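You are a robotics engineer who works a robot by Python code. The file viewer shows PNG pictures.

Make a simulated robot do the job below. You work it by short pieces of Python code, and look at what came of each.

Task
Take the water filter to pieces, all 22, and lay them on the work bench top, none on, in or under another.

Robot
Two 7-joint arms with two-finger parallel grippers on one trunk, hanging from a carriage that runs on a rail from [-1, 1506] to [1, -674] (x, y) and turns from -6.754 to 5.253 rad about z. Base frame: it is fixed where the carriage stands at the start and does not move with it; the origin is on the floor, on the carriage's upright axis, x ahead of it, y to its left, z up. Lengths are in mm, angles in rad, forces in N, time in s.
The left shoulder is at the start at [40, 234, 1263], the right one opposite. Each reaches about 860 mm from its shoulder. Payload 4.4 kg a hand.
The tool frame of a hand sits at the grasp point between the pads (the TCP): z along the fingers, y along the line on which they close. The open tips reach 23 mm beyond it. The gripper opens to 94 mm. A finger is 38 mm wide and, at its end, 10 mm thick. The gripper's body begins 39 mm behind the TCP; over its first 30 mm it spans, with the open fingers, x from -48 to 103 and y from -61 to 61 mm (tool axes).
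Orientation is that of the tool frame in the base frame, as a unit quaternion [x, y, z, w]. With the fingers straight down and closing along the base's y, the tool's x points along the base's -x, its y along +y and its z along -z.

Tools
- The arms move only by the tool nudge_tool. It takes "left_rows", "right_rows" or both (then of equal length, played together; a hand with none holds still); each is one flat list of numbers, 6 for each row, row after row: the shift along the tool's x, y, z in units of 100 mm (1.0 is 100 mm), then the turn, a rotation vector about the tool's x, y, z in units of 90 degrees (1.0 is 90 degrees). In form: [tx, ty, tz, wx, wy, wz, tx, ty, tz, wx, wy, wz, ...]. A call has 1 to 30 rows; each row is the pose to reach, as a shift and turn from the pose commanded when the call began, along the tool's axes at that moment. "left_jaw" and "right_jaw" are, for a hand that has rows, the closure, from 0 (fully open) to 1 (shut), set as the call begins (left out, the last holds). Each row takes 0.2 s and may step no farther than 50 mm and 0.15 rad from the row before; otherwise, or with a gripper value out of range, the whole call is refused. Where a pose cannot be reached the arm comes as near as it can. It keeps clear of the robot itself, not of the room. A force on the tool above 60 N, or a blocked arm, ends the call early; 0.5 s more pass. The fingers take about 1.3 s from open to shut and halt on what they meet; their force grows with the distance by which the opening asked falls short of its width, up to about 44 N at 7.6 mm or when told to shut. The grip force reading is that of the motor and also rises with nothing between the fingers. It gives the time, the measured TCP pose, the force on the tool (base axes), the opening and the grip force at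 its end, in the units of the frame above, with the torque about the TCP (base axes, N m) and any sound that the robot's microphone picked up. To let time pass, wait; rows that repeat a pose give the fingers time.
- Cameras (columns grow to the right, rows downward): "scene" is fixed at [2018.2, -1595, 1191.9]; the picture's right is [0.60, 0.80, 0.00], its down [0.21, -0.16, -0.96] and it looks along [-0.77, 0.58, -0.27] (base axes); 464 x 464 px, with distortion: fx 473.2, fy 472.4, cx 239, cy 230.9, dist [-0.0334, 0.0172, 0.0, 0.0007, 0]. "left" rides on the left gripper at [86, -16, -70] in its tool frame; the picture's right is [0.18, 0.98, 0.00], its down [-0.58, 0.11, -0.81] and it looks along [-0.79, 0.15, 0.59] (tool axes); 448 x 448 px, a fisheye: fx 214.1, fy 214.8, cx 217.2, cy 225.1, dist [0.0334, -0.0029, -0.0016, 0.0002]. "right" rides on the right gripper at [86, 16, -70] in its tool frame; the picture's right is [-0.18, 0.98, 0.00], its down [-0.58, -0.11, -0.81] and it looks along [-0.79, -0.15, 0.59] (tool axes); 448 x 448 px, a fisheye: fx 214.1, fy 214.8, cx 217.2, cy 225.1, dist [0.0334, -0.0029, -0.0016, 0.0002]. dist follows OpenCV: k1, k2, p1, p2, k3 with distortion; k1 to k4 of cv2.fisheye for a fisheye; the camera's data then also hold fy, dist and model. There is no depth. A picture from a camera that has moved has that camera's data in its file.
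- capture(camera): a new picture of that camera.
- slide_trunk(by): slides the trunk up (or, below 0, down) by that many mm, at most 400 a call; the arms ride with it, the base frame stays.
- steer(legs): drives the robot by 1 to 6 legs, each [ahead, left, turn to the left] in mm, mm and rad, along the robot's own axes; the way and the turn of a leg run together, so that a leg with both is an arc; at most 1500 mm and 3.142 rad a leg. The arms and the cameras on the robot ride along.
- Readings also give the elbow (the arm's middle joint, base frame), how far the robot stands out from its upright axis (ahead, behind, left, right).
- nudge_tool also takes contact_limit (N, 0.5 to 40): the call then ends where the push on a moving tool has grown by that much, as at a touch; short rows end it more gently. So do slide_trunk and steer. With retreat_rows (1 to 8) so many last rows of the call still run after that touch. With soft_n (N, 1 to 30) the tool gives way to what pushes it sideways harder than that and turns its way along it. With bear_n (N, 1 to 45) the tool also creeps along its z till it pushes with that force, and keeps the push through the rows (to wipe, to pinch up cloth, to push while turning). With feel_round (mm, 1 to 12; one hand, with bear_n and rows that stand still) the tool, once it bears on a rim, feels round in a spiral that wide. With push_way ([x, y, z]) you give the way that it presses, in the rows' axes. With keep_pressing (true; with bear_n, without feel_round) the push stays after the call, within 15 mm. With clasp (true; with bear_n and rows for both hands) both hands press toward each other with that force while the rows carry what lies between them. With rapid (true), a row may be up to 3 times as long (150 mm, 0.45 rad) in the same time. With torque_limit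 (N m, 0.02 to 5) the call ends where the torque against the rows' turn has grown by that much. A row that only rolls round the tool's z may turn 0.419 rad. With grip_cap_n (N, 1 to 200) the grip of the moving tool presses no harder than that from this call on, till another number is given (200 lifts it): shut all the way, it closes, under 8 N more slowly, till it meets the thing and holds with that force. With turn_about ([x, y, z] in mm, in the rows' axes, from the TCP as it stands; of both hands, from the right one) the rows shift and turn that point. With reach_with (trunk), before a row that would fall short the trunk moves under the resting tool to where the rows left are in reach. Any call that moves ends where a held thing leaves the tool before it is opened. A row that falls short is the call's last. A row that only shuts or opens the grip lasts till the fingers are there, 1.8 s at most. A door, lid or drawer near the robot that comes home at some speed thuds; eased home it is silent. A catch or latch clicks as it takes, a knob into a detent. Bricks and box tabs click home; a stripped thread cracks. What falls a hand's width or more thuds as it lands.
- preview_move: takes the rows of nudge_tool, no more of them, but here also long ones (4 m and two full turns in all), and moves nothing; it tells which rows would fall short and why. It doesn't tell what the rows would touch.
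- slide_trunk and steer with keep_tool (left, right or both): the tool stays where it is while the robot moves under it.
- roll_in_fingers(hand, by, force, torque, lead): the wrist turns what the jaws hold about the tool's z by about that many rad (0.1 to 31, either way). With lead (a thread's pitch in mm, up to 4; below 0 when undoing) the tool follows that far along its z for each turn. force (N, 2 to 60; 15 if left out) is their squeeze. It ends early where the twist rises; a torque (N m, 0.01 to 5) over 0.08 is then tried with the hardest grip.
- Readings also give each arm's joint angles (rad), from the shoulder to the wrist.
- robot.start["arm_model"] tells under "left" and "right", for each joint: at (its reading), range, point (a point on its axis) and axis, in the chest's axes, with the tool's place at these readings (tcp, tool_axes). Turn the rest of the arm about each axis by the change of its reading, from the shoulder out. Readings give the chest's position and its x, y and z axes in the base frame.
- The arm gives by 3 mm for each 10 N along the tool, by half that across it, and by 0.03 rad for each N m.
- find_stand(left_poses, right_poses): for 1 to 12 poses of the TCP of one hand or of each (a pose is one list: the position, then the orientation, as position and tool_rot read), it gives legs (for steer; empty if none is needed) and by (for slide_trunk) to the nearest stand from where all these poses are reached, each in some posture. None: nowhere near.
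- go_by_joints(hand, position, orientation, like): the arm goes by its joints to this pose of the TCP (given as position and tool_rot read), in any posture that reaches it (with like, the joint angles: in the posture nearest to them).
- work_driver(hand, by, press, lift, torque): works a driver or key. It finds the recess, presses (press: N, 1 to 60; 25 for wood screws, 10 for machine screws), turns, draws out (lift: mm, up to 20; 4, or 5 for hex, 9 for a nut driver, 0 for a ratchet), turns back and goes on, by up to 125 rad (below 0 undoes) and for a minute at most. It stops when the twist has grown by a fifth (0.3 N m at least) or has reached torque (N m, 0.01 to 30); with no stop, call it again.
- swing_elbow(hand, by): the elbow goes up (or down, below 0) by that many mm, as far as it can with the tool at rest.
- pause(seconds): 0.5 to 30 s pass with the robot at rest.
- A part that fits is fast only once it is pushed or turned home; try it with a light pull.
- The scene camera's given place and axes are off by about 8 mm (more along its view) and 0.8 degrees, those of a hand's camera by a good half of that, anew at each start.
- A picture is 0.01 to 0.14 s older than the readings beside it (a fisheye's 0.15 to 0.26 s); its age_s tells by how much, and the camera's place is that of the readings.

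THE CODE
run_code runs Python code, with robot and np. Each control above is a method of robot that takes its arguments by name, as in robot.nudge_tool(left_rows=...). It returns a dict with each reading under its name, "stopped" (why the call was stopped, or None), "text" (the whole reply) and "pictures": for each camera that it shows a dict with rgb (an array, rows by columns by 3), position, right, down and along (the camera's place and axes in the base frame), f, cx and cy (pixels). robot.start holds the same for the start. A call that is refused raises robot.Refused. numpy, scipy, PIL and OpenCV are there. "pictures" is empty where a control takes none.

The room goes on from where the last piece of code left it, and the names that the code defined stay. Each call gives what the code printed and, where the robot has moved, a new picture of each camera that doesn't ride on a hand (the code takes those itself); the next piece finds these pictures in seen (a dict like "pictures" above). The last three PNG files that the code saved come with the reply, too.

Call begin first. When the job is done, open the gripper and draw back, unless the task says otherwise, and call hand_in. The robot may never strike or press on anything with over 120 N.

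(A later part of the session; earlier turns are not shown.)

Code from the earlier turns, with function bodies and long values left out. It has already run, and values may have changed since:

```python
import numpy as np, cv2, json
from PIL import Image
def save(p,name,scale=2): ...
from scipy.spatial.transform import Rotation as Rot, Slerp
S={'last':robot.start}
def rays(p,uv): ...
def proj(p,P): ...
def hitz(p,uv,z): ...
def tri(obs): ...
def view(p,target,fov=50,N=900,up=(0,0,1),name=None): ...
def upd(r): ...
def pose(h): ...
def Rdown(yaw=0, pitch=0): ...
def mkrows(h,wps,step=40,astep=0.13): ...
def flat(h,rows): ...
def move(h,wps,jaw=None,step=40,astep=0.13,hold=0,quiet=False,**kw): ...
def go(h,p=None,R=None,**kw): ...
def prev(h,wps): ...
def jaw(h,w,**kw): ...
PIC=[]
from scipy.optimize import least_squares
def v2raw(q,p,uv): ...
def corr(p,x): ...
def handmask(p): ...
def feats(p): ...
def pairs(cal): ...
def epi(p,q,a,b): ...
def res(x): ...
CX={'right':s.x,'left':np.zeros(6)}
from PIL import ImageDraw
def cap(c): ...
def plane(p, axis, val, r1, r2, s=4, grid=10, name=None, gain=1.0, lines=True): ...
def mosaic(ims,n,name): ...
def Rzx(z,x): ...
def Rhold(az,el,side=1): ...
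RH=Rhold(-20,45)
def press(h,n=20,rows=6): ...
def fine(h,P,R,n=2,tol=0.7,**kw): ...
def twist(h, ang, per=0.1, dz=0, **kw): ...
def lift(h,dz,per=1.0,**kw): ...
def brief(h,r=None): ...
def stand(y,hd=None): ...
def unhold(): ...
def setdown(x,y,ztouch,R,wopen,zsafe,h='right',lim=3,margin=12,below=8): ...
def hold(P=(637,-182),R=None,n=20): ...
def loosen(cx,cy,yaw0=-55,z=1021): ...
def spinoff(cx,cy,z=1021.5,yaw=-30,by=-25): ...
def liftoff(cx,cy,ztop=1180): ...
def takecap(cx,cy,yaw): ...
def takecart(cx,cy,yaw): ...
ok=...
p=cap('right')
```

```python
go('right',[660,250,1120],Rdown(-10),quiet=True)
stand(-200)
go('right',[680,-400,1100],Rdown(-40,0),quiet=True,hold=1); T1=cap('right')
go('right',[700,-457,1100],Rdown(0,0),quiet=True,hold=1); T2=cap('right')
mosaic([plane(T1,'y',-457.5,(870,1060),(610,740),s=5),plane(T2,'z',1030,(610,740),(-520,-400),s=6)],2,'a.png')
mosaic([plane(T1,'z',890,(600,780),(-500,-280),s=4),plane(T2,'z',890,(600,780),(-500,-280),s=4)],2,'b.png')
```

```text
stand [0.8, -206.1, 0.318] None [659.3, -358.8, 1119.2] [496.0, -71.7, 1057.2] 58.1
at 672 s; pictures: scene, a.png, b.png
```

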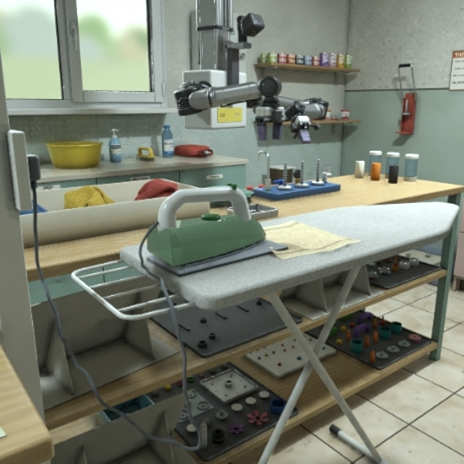

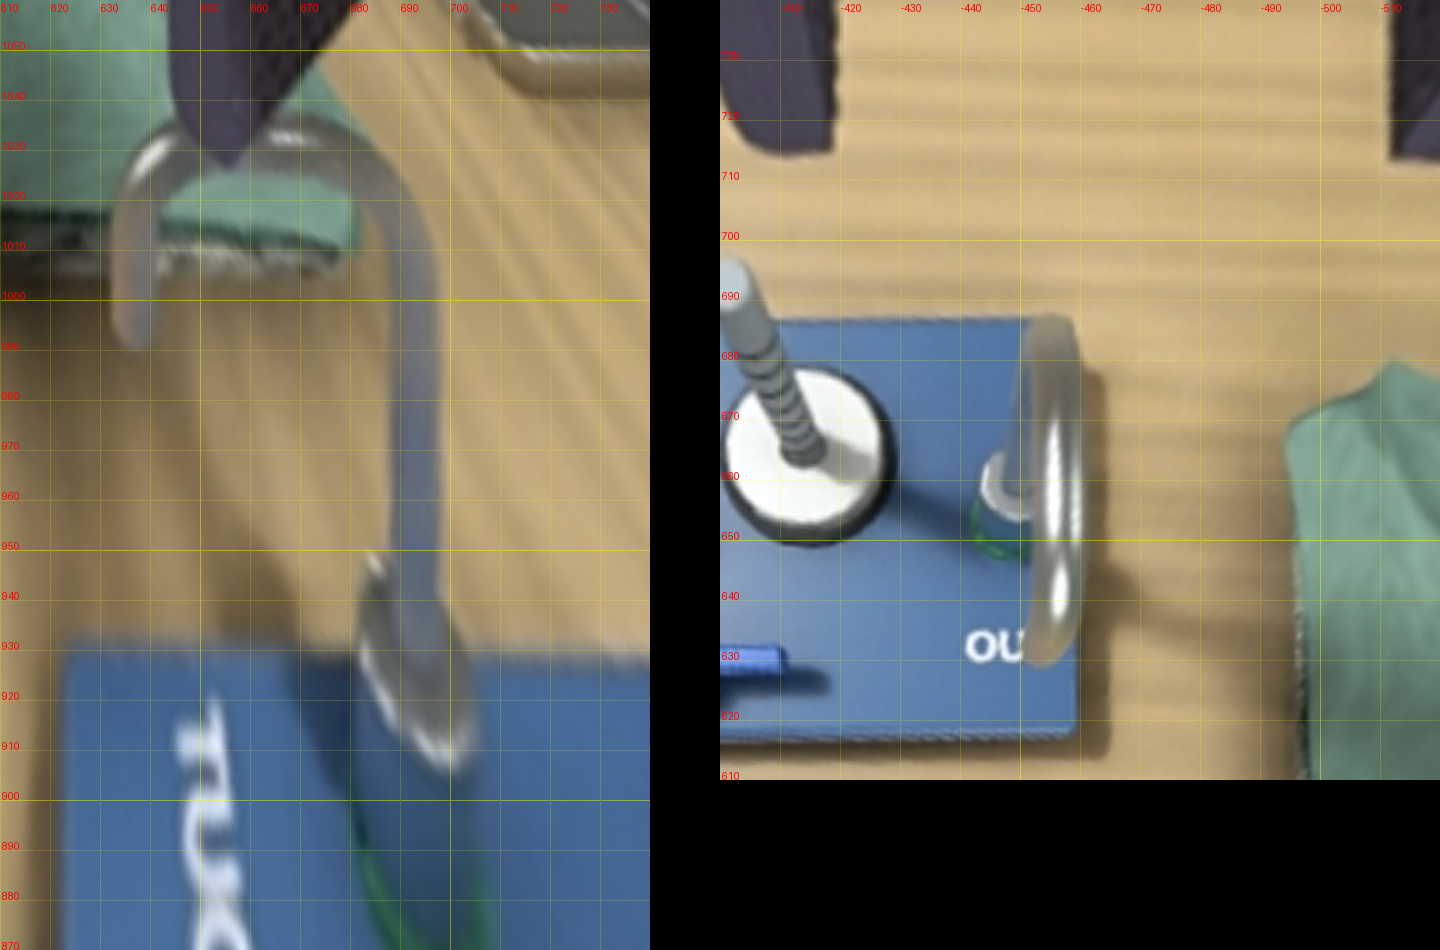

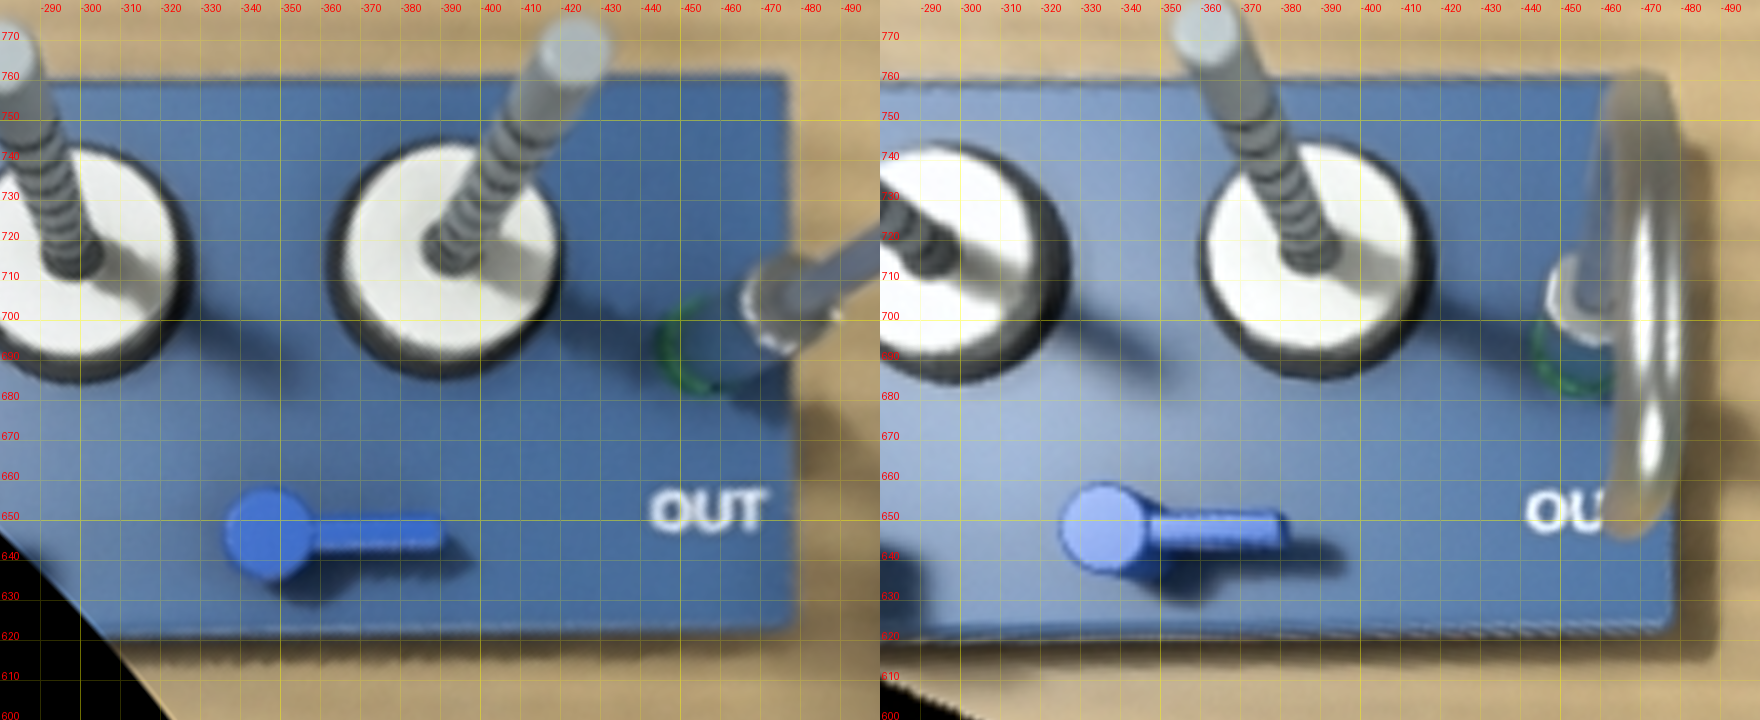

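```python
def Rside(az,t=15):
    a,e=np.radians(az),np.radians(t)
    return Rzx([np.cos(e)*np.cos(a),np.cos(e)*np.sin(a),-np.sin(e)],[0,0,1])
def Rlay(az,t=15):
    a=np.radians(az); ax=np.array([-np.sin(a),np.cos(a),0])
    return Rot.from_rotvec(ax*np.pi/2)*Rside(az,t)
print(Rlay(0).as_matrix().round(2))
go('left',[420,100,1120],RH,quiet=True)
w=[([620,-350,1130],Rdown(0)),([620,-350,1130],Rdown(-90)),([620,-350,1130],Rdown(-180)),([640,-300,1100],Rside(0,50)),([640,-300,1060],Rside(0))]
r=prev('right',w+[([650,-318,975],Rside(15)),([696,-305,975],Rside(15)),([696,-305,1090],Rside(15))])
if 'every row' in r['text']:
    for x in w:
        r=go('right',*x,quiet=True)
        if r['stopped']: break
    print(r['text'])
    view(cap('left'),pose('right')[0]+[-60,0,0],60,name='a.png'); view(cap('scene'),pose('right')[0]+[-100,0,-50],20,name='b.png'); save(cap('right'),'c.png')
```

```text
[[ 0.97  0.   -0.26]
 [ 0.   -1.   -0.  ]
 [-0.26  0.   -0.97]]
right hand would fall short: row 5, 6, 7, 8 (row 5: joint 3, 5 at its end (1 is at the shoulder); short by 8.0 mm and 0.122 rad; another posture of the arm reaches the last pose; with reach_with the robot looks for a place from which the rows are in reach)
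at 673 s; pictures: scene
```

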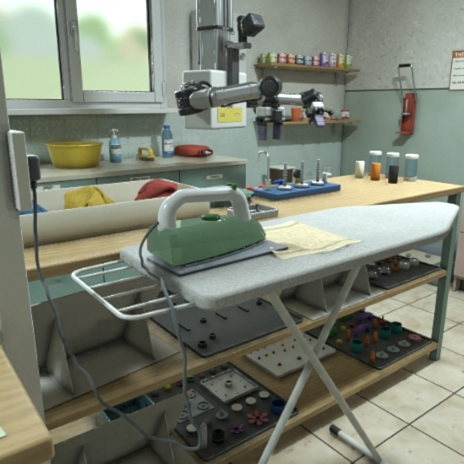

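```python
AM=robot.start['arm_model']
def fk(h,q,chest=None):
    m=AM[h]; R=np.eye(3); t=np.zeros(3); pts=[]
    for i in range(7):
        pts.append(R@np.array(m['point'][i])+t)
        Ri=Rot.from_rotvec(np.array(m['axis'][i])/np.linalg.norm(m['axis'][i])*(q[i]-m['at'][i])).as_matrix(); c=np.array(m['point'][i])
        t=t+R@(c-Ri@c); R=R@Ri
    p=R@np.array(m['tcp'])+t; M=R@np.array(m['tool_axes']).T
    cp,cA=chest or (np.array(S['last']['chest position']),np.array(S['last']['chest axes']).T)
    return cp+cA@p,Rot.from_matrix(cA@M),np.array([cp+cA@a for a in pts])
def ik(h,P,R,q0,chest=None,wc=0.5):
    rg=np.array(AM[h]['range']); mid=rg.mean(1); hw=(rg[:,1]-rg[:,0])/2
    def f(q):
        p,Rq,_=fk(h,q,chest)
        return np.r_[p-P,200*(R.inv()*Rq).as_rotvec(),wc*(q-q0),2*((q-mid)/hw)**5]
    s=least_squares(f,np.clip(q0,rg[:,0]+1e-3,rg[:,1]-1e-3),bounds=(rg[:,0],rg[:,1]))
    return s.x,np.linalg.norm(s.fun[:6])
q=np.array(S['last']['right_joint angles']); print(q,fk('right',q)[0],pose('right')[0])
def trace(h,wps,q,chest=None):
    for P,R in wps:
        q,e=ik(h,np.array(P,float),R,q,chest); print(P,q.round(2),'err',round(e,1),'elbow',fk(h,q,chest)[2][3].round())
    return q
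q1=q.copy(); q1[4]+=np.pi; q1[5]*=-1; q1[6]=-2.2
seq=[([620,-350,1130],Rdown(-180)),([640,-300,1100],Rside(0,50)),([640,-300,1060],Rside(0)),([696,-305,975],Rside(15)),([696,-305,1090],Rside(15)),([696,-206,975],Rside(-15)),([699,-385,975],Rside(-20)),([640,-300,1100],Rside(0,60)),([620,-330,887],Rlay(0))]
trace('right',seq,q1)
```

```text
[ 1.403  0.965 -1.237  1.321 -1.709  1.74  -2.498] [ 699.51584567 -455.93480439 1099.31888909] [ 700.2 -455.4 1099.9]
[620, -350, 1130] [ 1.78  0.94 -1.73  1.67  1.7  -1.57 -2.1 ] err 0.0 elbow [ 428. -615. 1289.]
[640, -300, 1100] [ 1.62  0.93 -1.68  1.96  0.87 -1.37 -1.69] err 0.0 elbow [ 434. -610. 1250.]
[640, -300, 1060] [ 1.24  0.93 -1.58  2.06 -0.06 -1.43 -1.45] err 0.0 elbow [ 420. -616. 1160.]
[696, -305, 975] [ 1.05  0.93 -1.51  1.76 -0.27 -0.89 -1.41] err 0.0 elbow [ 402. -621. 1120.]
[696, -305, 1090] [ 1.22  1.01 -1.43  1.92  0.03 -0.96 -1.65] err 0.0 elbow [ 406. -639. 1168.]
[696, -206, 975] [ 0.87  0.45 -1.16  1.52 -0.35 -1.51 -1.61] err 0.0 elbow [ 415. -466. 1027.]
[699, -385, 975] [ 0.67  0.8  -0.94  1.73 -0.32 -1.4  -1.62] err 0.0 elbow [ 366. -600. 1034.]
[640, -300, 1100] [ 1.44  0.9  -1.4   1.88  1.01 -1.51 -1.86] err 0.0 elbow [ 437. -602. 1213.]
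[620, -330, 887] [ 1.24  0.75 -1.59  1.31  1.6  -1.44 -2.28] err 0.0 elbow [ 447. -555. 1144.]
at 673 s; pictures: none, as the robot has not moved
```

```python
go('right',[560,-350,1190],Rdown(-20),quiet=True)
Pg=np.array([600,-330,1190.]); Rg=Rside(0,45)
qg,e=ik('right',Pg,Rg,np.array([1.62,0.93,-1.68,1.96,0.87,-1.37,-1.69])); print(qg,e)
r=upd(robot.go_by_joints(hand='right',position=list(Pg),orientation=list(Rg.as_quat()),like=list(qg))); brief('right'); print(r['right_joint angles'])
r=go('right',[620,-260,1080],Rside(-15),jaw=1-30/94.2); print(r['right_joint angles'],r['right_elbow'])
view(cap('left'),pose('right')[0]+[-60,0,0],50,name='a.png'); view(cap('scene'),pose('right')[0]+[-100,0,-50],20,name='b.png'); save(cap('right'),'c.png')
```

```text
[ 1.84014232  1.03795027 -1.70200772  2.14832279  0.96157341 -1.46875689
 -1.68919473] 0.004799751841116297
t=680.3 right p=[ 599.6 -329.  1188.7] z=[ 0.706 -0.001 -0.708] yaw=179.9 F=[0.6, -0.1, 0.0] T=[-0.02, 0.0, 0.01] w=58.1 ff=0.1
[1.299, 0.981, -1.052, 2.15, -2.325, 1.716, 1.258]
t=681.9 right p=[ 620.8 -260.6 1080.2] z=[ 0.934 -0.246 -0.258] yaw=165.2 F=[-0.7, -0.6, 0.1] T=[0.02, -0.03, 0.04] w=30.0 ff=0.1
[1.644, 0.66, -2.033, 2.016, -2.882, 1.796, 2.066] [473.1, -520.4, 1253.2]
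at 682 s; pictures: scene, a.png, b.png, c.png
```

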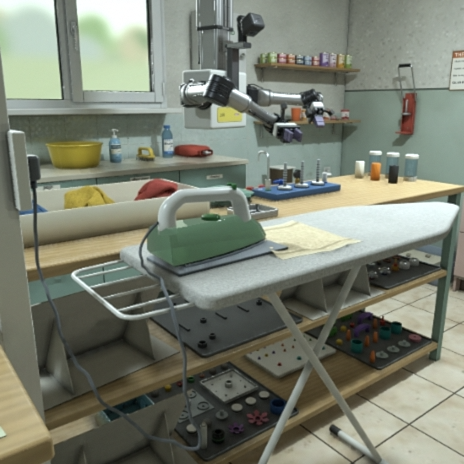

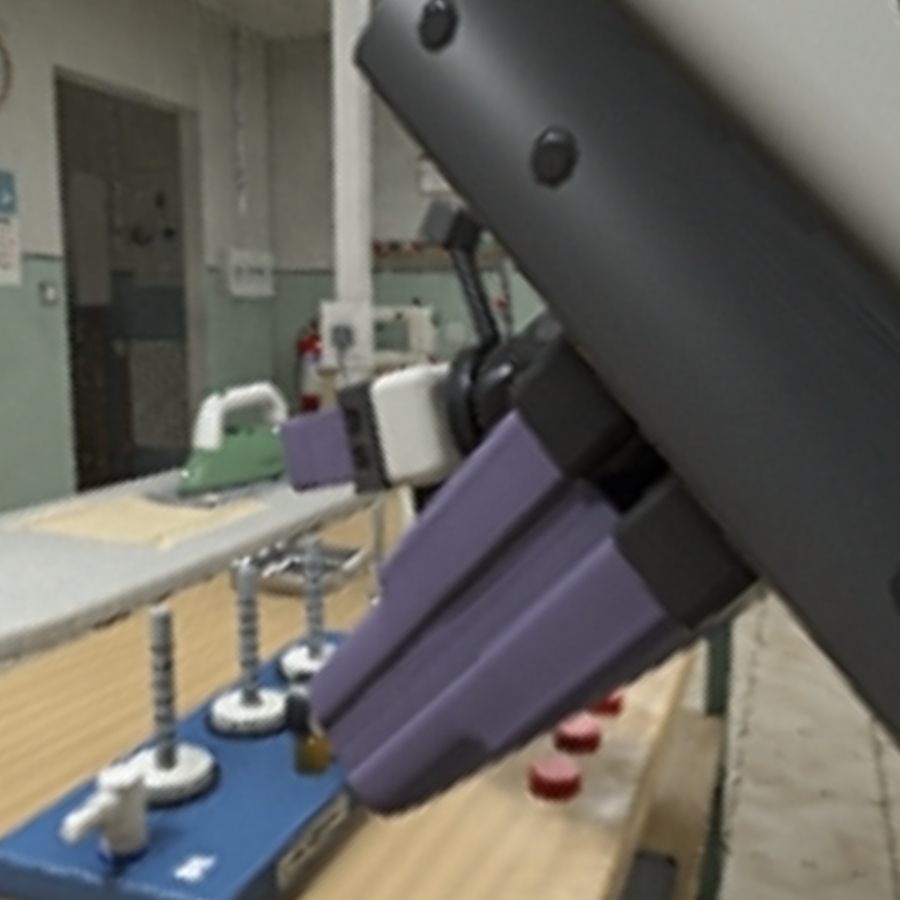

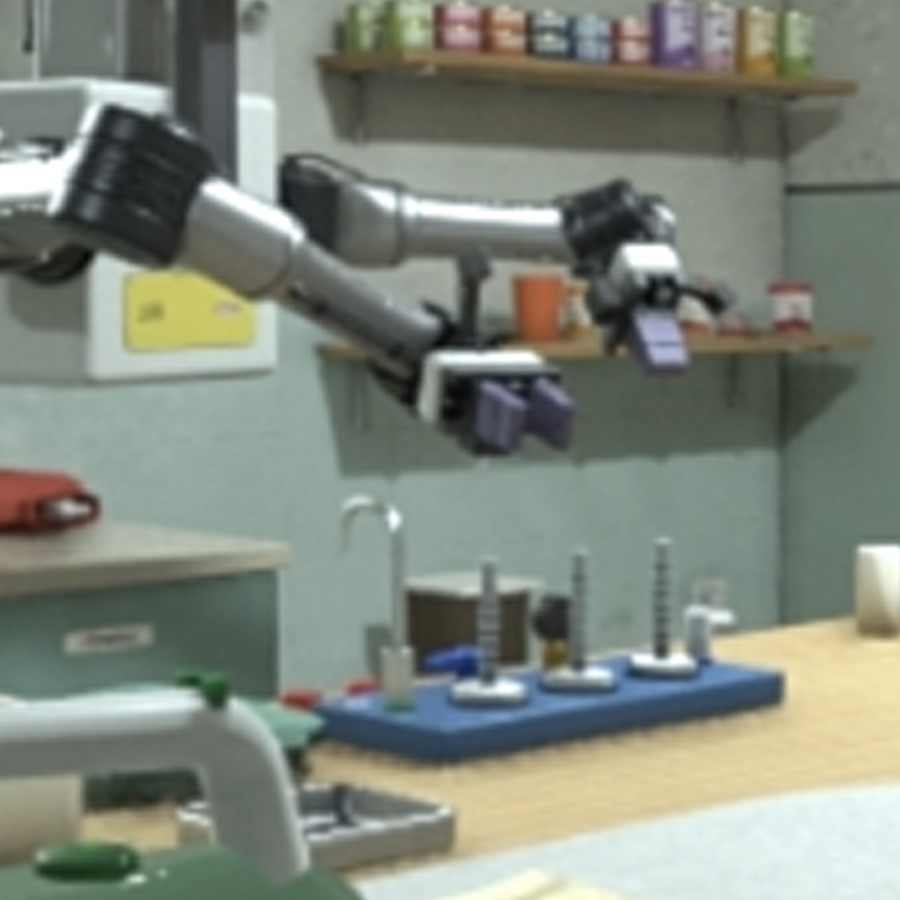

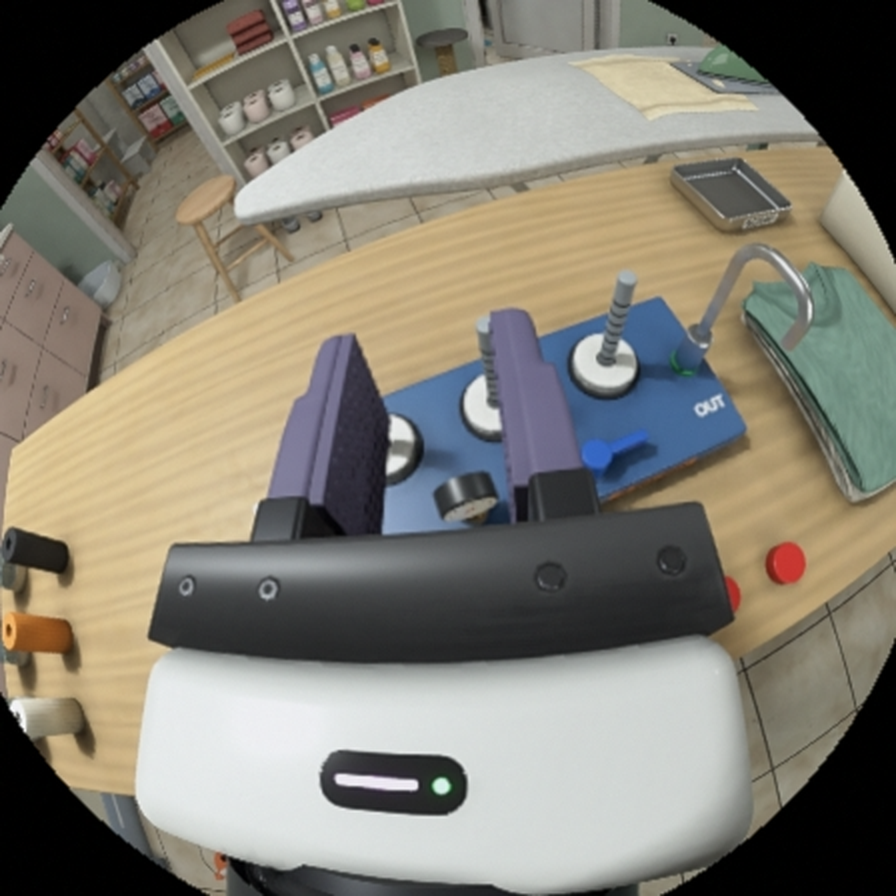

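```python
def goq(h,q):
    P,R,pts=fk(h,np.array(q)); print('target',P.round(),R.as_matrix()[:,2].round(2),'elbow',pts[3].round())
    r=upd(robot.go_by_joints(hand=h,position=[float(a) for a in P],orientation=[float(a) for a in R.as_quat()],like=[float(a) for a in q])); brief(h); print(r[h+'_joint angles']); return r
go('right',[620,-300,1200],Rside(0,20),quiet=True)
q=np.array(S['last']['right_joint angles']); print(q)
qa=np.array([1.55,1.0,-1.55,1.9,-2.6,0.35,1.6]); qb=np.array([1.55,1.0,-1.55,1.9,0.3,-0.35,-1.3]); qc=np.array([1.55,1.0,-1.55,1.9,0.3,-1.1,-1.6])
for x in (qa,qb,qc): print(fk('right',x)[0].round(),fk('right',x)[1].as_matrix().round(2).T.tolist())
```

```text
[ 1.955  0.925 -2.007  2.196 -2.698  1.445  1.772]
[ 660. -214. 1217.] [[0.51, -0.21, 0.84], [0.62, -0.59, -0.52], [0.6, 0.78, -0.17]]
[ 665. -216. 1229.] [[0.46, -0.28, 0.84], [0.62, -0.58, -0.53], [0.64, 0.77, -0.1]]
[ 717. -319. 1201.] [[0.28, -0.08, 0.96], [0.1, -0.99, -0.12], [0.95, 0.13, -0.27]]
at 683 s; pictures: scene
```

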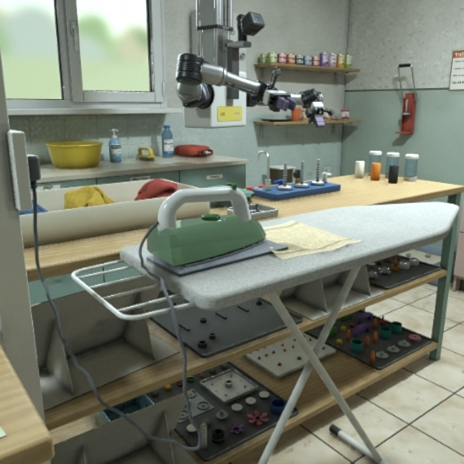

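```python
for x in (qa,qb,qc):
    r=goq('right',x)
    if r['stopped']: break
```

```text
target [ 660. -214. 1217.] [ 0.6   0.78 -0.17] elbow [ 419. -634. 1243.]
t=685.2 right p=[ 658.9 -212.7 1218. ] z=[ 0.606  0.776 -0.175] yaw=-134.2 F=[-0.7, 0.0, 0.0] T=[0.03, -0.02, 0.01] w=30.0 ff=0.0
[1.576, 1.002, -1.569, 1.901, -2.594, 0.353, 1.611]
target [ 666. -215. 1225.] [ 0.64  0.77 -0.1 ] elbow [ 419. -633. 1239.]
t=689.6 right p=[ 665.4 -215.6 1224.2] z=[ 0.636  0.765 -0.1  ] yaw=-133.4 F=[0.0, 0.7, 0.4] T=[-0.02, -0.02, 0.0] w=30.0 ff=0.0
[1.614, 1.0, -1.607, 1.899, 0.3, -0.346, -1.264]
target [ 717. -318. 1187.] [ 0.95  0.13 -0.27] elbow [ 419. -633. 1228.]
t=692.0 right p=[ 715.9 -317.  1187.1] z=[ 0.955  0.132 -0.267] yaw=-174.1 F=[-0.5, -0.5, 1.1] T=[0.04, -0.03, 0.0] w=30.0 ff=0.0
[1.593, 1.0, -1.566, 1.899, 0.333, -1.098, -1.609]
at 692 s; pictures: scene
```

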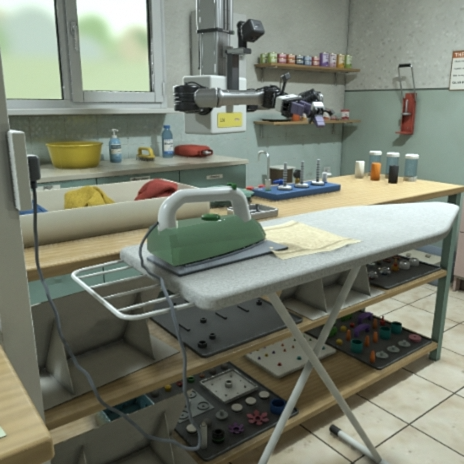

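```python
def dirv(az): return np.array([np.cos(np.radians(az)),np.sin(np.radians(az)),0])
core=np.array([713.5,-300.7,975]); az=15
go('right',core-65*dirv(az)+[0,0,100],Rside(az),quiet=True)
r=go('right',core-65*dirv(az)+[0,0,5],Rside(az),step=15,hold=1); print(r['right_joint angles'],r['right_elbow'])
p=cap('right'); 
mosaic([plane(p,'z',993,(670,760),(-345,-255),s=8),view(cap('left'),[690,-301,970],40,N=720)['rgb']],2,'a.png')
plane(p,'z',904,(670,770),(-430,-170),s=5,name='b.png')
```

```text
t=695.5 right p=[ 650.5 -316.7  982. ] z=[ 0.934  0.247 -0.259] yaw=-165.2 F=[0.3, 0.8, 0.0] T=[-0.02, -0.02, 0.0] w=30.0 ff=0.0
[1.218, 1.031, -1.709, 1.976, -0.239, -1.019, -1.351] [398.6, -646.8, 1136.6]
at 696 s; pictures: scene, a.png, b.png
```

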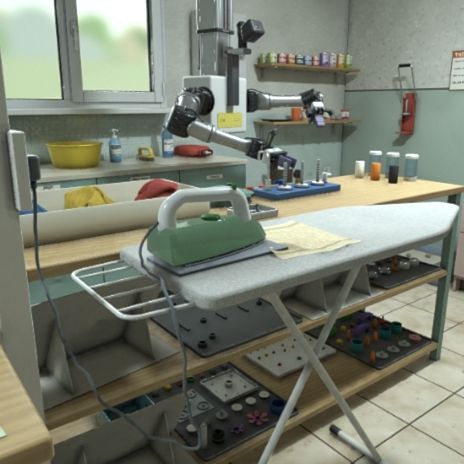

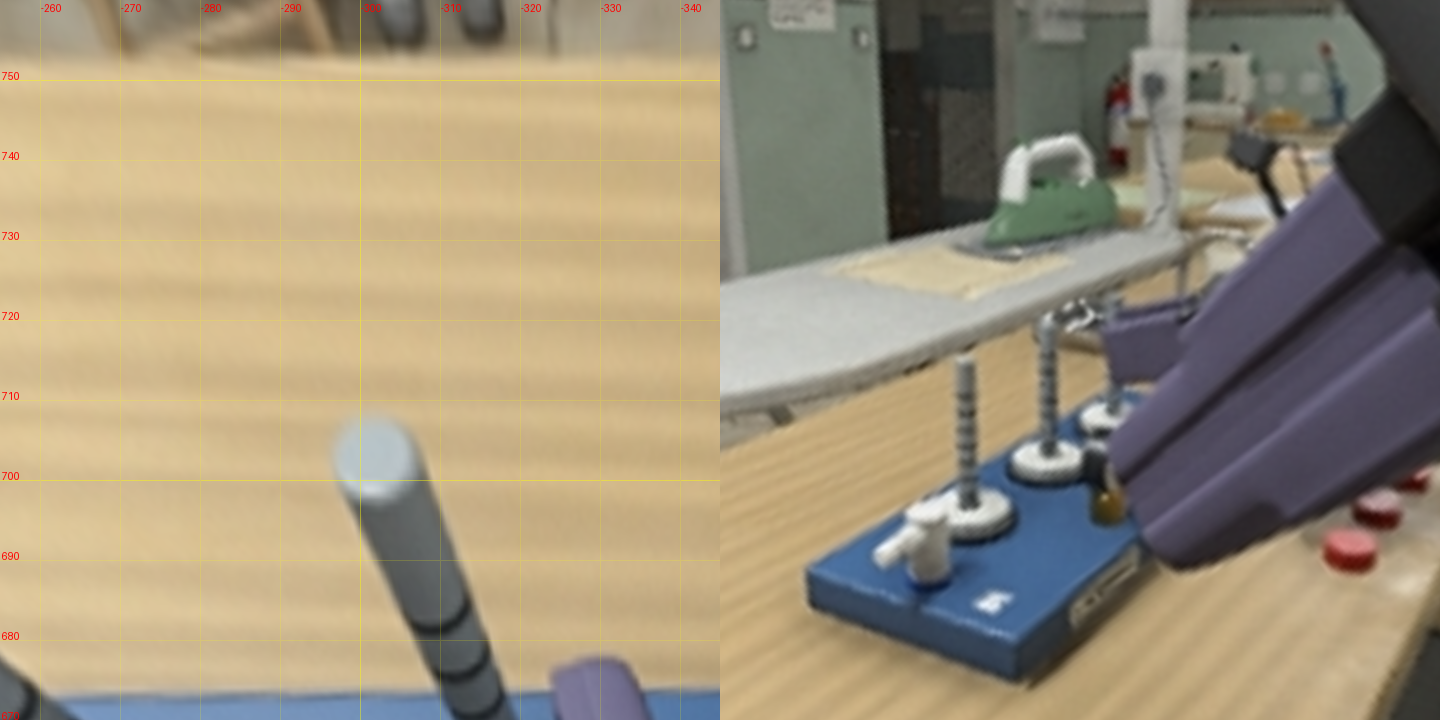

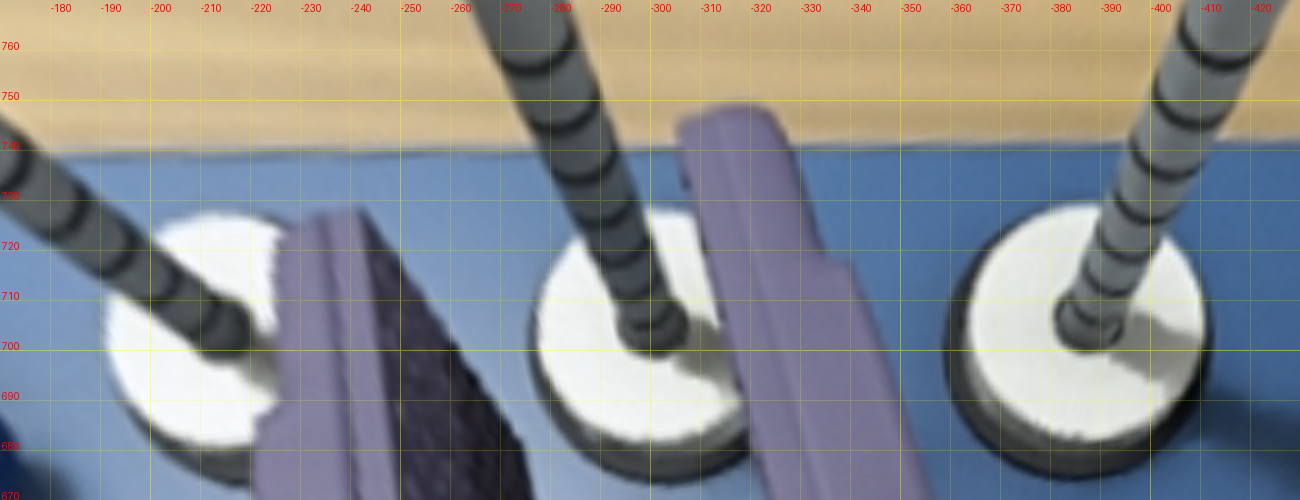

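```python
def overlay(p,segs,target,fov=60,N=900):
    q=view(p,target,fov,N,up=-np.array(p['down'])); I=Image.fromarray(q['rgb']); D=ImageDraw.Draw(I)
    for a,b,c in segs:
        u=proj(q,np.array([a,b])); D.line([tuple(u[0]),tuple(u[1])],fill=c)
    return np.array(I)
def fingersegs(P,R,w):
    segs=[]
    for s in (-1,1):
        c=[np.array([x,s*w/2,z]) for x,z in [(19,-39),(19,23),(-19,23),(-19,-39)]]
        for i in range(3): segs.append((P+R.apply(c[i]),P+R.apply(c[i+1]),(255,255,0)))
        segs.append((P+R.apply([19,s*w/2,23]),P+R.apply([19,s*(w/2+10),23]),(255,255,0)))
    return segs
V0=p
P,R=p['pose']; o=overlay(p,fingersegs(P,R,30),P,45,800)
go('right',core-65*dirv(az)+[0,0,60],Rside(az),step=15,hold=1); V1=cap('right')
go('right',core-20*dirv(az)+[0,0,60],Rside(az),step=15,hold=1); V2=cap('right')
Image.fromarray(o).save('a.png')
mosaic([plane(v,'z',890,(610,770),(-490,-120),s=3.5) for v in (V0,V1,V2)],1,'b.png')
print([v['position'] for v in (V0,V1,V2)])
```

```text
t=696.7 right p=[ 651.9 -317.5 1034.4] z=[ 0.933  0.251 -0.258] yaw=-164.9 F=[0.3, 0.1, 0.6] T=[0.01, -0.01, 0.01] w=30.0 ff=0.0
t=697.9 right p=[ 692.6 -304.8 1034.6] z=[ 0.933  0.248 -0.261] yaw=-165.1 F=[0.1, 0.8, -0.2] T=[-0.01, 0.0, 0.03] w=30.0 ff=0.0
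[array([ 607.07682591, -342.25525768, 1081.35518401]), array([ 608.67805723, -342.65111164, 1136.95377305]), array([ 650.47716886, -331.55438756, 1135.45414989])]
at 698 s; pictures: scene, a.png, b.png
```

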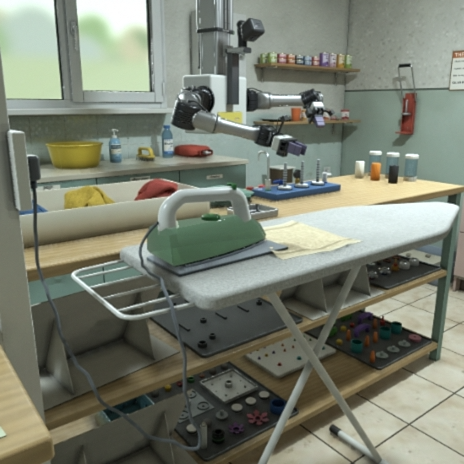

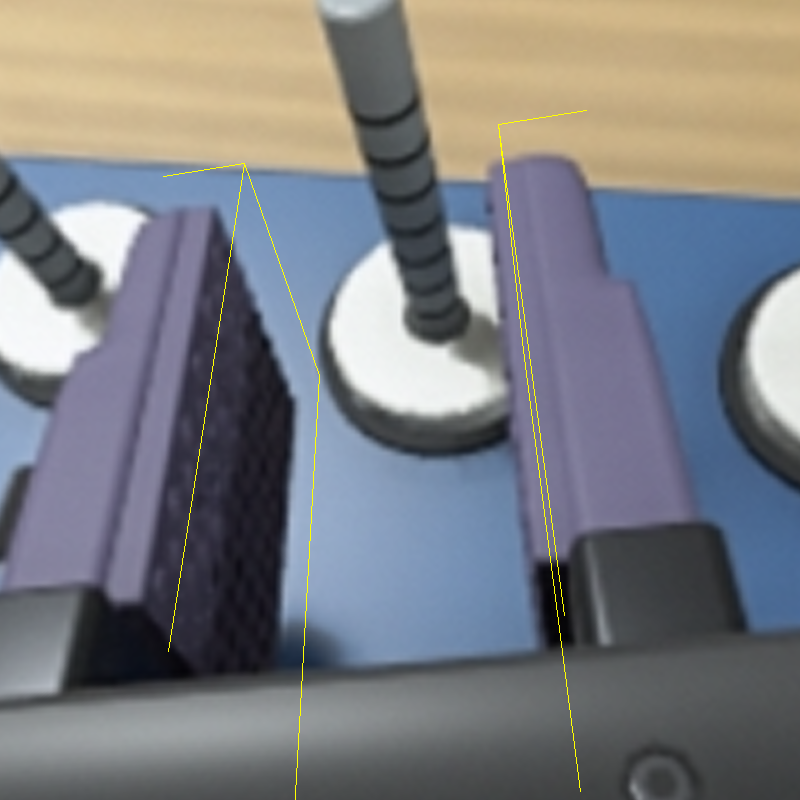

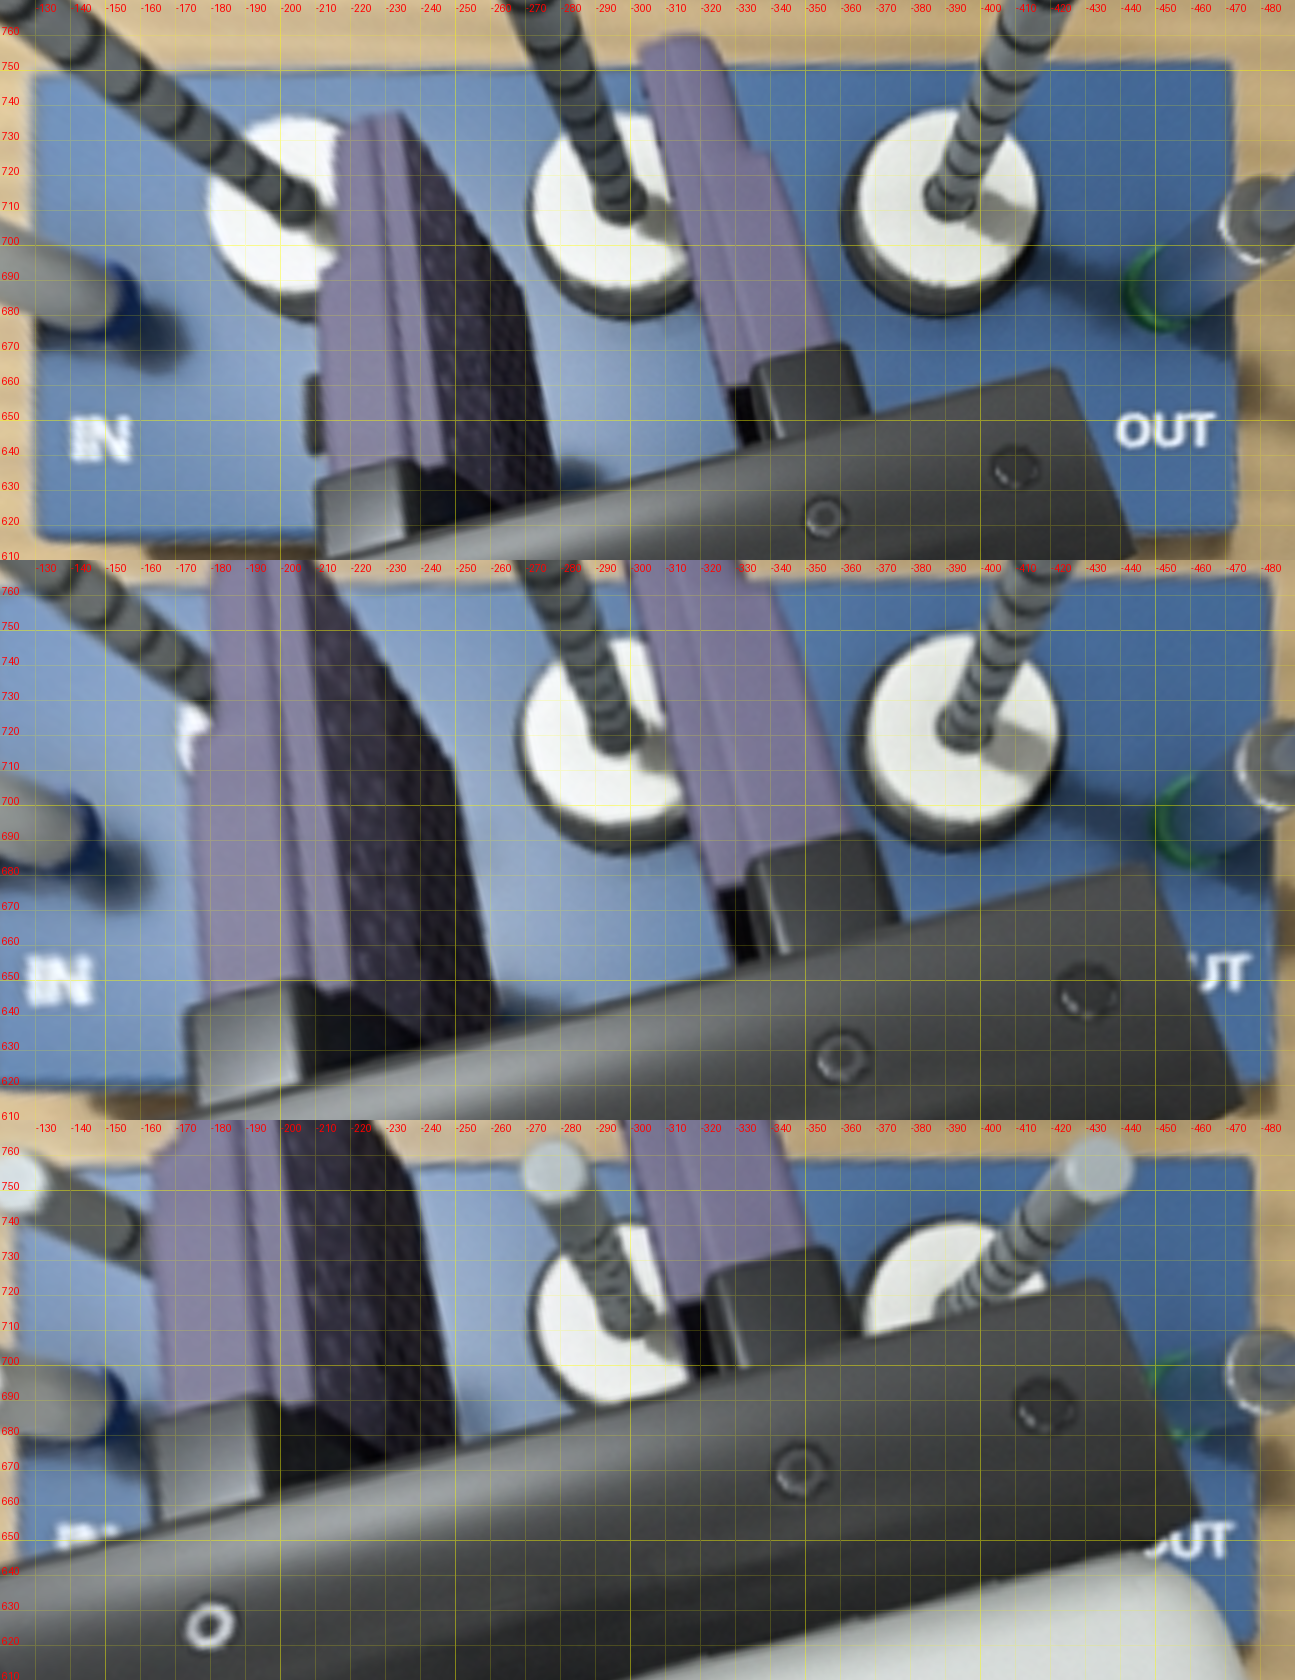

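```python
def cap(c,wait=True):
    if wait and c!='scene' and S.get('tcap')!=S['last']['time_s']:
        upd(robot.pause(seconds=0.5)); S['tcap']=S['last']['time_s']
    p=robot.capture(camera=c)['pictures'][c]
    if c!='scene': p=corr(p,CX[c]); p['pose']=pose(c)
    PIC.append(p); p['id']=len(PIC)-1
    return p
go('right',core-55*dirv(az)+[0,0,60],Rside(az),step=15,quiet=True)
go('right',core-55*dirv(az),Rside(az),step=15,quiet=True); V0=cap('right')
r=go('right',core-17*dirv(az),Rside(az),step=5,contact_limit=3)
V1=cap('right'); brief('right')
plane(V0,'z',890,(610,770),(-490,-120),s=3.5,name='b.png')
P,R=V1['pose']
segs=fingersegs(P,R,33)+[(np.array([713.5,-300.7,900]),np.array([713.5,-300.7,992]),(255,0,0))]
Image.fromarray(overlay(V1,segs,P,45,800)).save('a.png')
```

```text
t=702.8 right p=[ 697.4 -306.7  976.6] z=[ 0.932  0.254 -0.257] yaw=-164.8 F=[-0.2, 0.5, 0.3] T=[-0.02, 0.02, -0.03] w=30.0 ff=0.1
t=703.3 right p=[ 697.1 -306.9  976.6] z=[ 0.932  0.254 -0.257] yaw=-164.8 F=[-1.0, 0.0, -0.2] T=[0.01, 0.03, 0.01] w=30.0 ff=0.0
at 703 s; pictures: scene, b.png, a.png
```

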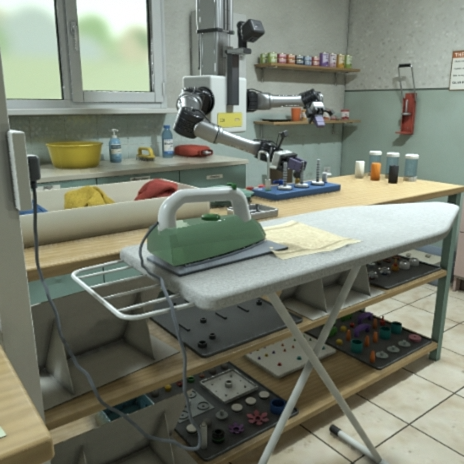

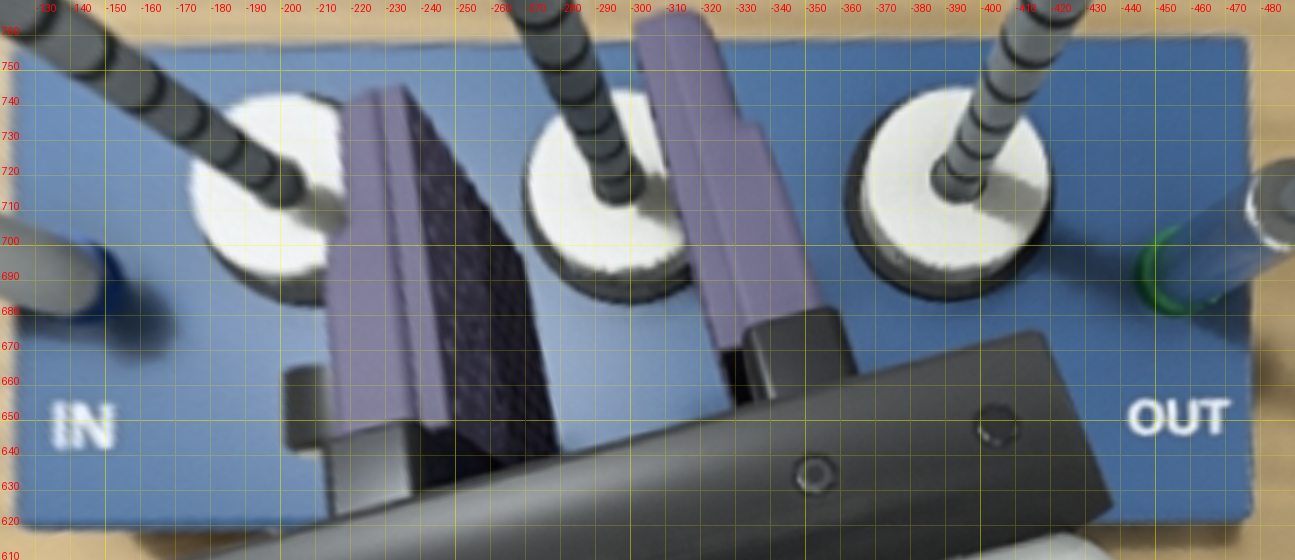

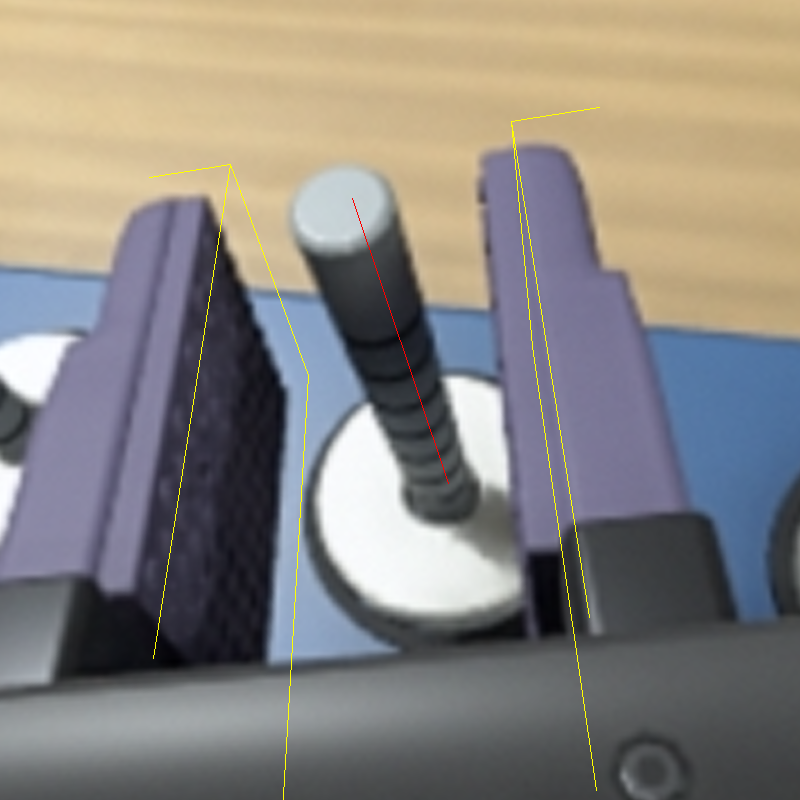

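```python
r=jaw('right',0,grip_cap_n=30); upd(robot.pause(seconds=0.5)); brief('right')
p0,R0=pose('right')
r=go('right',p0+[0,0,20],R0,step=2,contact_limit=3.5)
V1=cap('right'); brief('right')
view(V1,[713,-301,930],45,N=700,name='a.png')
```

```text
t=705.4 right p=[ 697.  -306.7  976.5] z=[ 0.934  0.246 -0.257] yaw=-165.3 F=[0.8, 0.2, 0.3] T=[0.01, -0.01, -0.03] w=10.8 ff=26.3
t=705.9 right p=[ 697.  -306.7  976.5] z=[ 0.934  0.246 -0.257] yaw=-165.3 F=[-0.1, 0.0, -0.5] T=[0.0, -0.02, 0.03] w=10.8 ff=25.9
t=708.3 right p=[ 695.8 -307.2  994.7] z=[ 0.934  0.246 -0.257] yaw=-165.3 F=[0.0, 0.1, -0.7] T=[0.03, -0.01, -0.03] w=10.8 ff=26.5
t=708.8 right p=[ 695.8 -307.2  994.6] z=[ 0.935  0.245 -0.257] yaw=-165.3 F=[0.1, -0.2, -0.6] T=[-0.01, -0.01, 0.0] w=10.8 ff=26.0
at 709 s; pictures: scene, a.png
```

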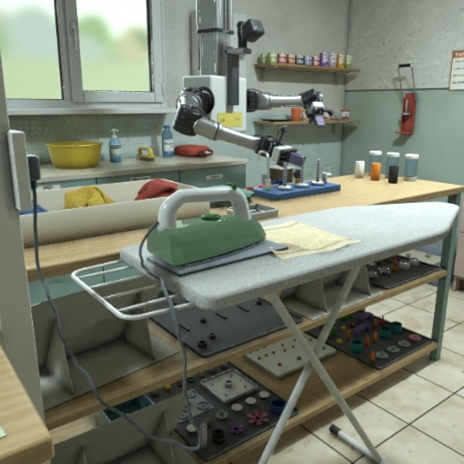

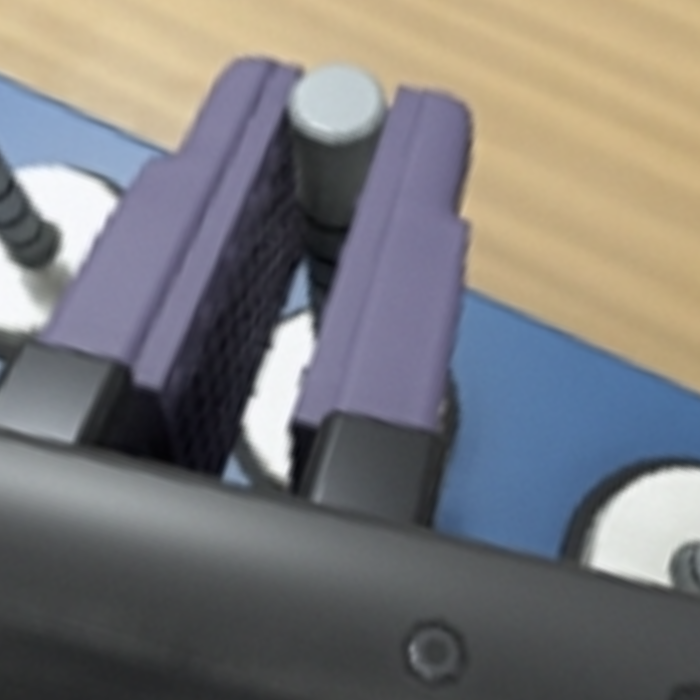

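```python
r=go('right',p0+[0,0,45],R0,step=4,contact_limit=3.5)
if not r['stopped']: r=go('right',p0+[0,0,150],R0,step=20)
L=cap('left')
mosaic([view(L,[713,-301,1070],30,N=700)['rgb'],view(cap('scene'),[713,-301,1010],9,N=700)['rgb']],2,'a.png')
plane(cap('right'),'z',902,(670,770),(-430,-170),s=4,name='b.png')
```

```text
t=710.6 right p=[ 696.7 -305.3 1023. ] z=[ 0.934  0.246 -0.257] yaw=-165.3 F=[-0.3, 0.2, 0.8] T=[0.0, -0.01, 0.0] w=10.8 ff=26.2
t=712.3 right p=[ 697.3 -307.3 1125.2] z=[ 0.935  0.245 -0.259] yaw=-165.3 F=[-0.2, -0.2, -0.6] T=[0.01, -0.03, 0.0] w=10.8 ff=25.9
at 713 s; pictures: scene, a.png, b.png
```

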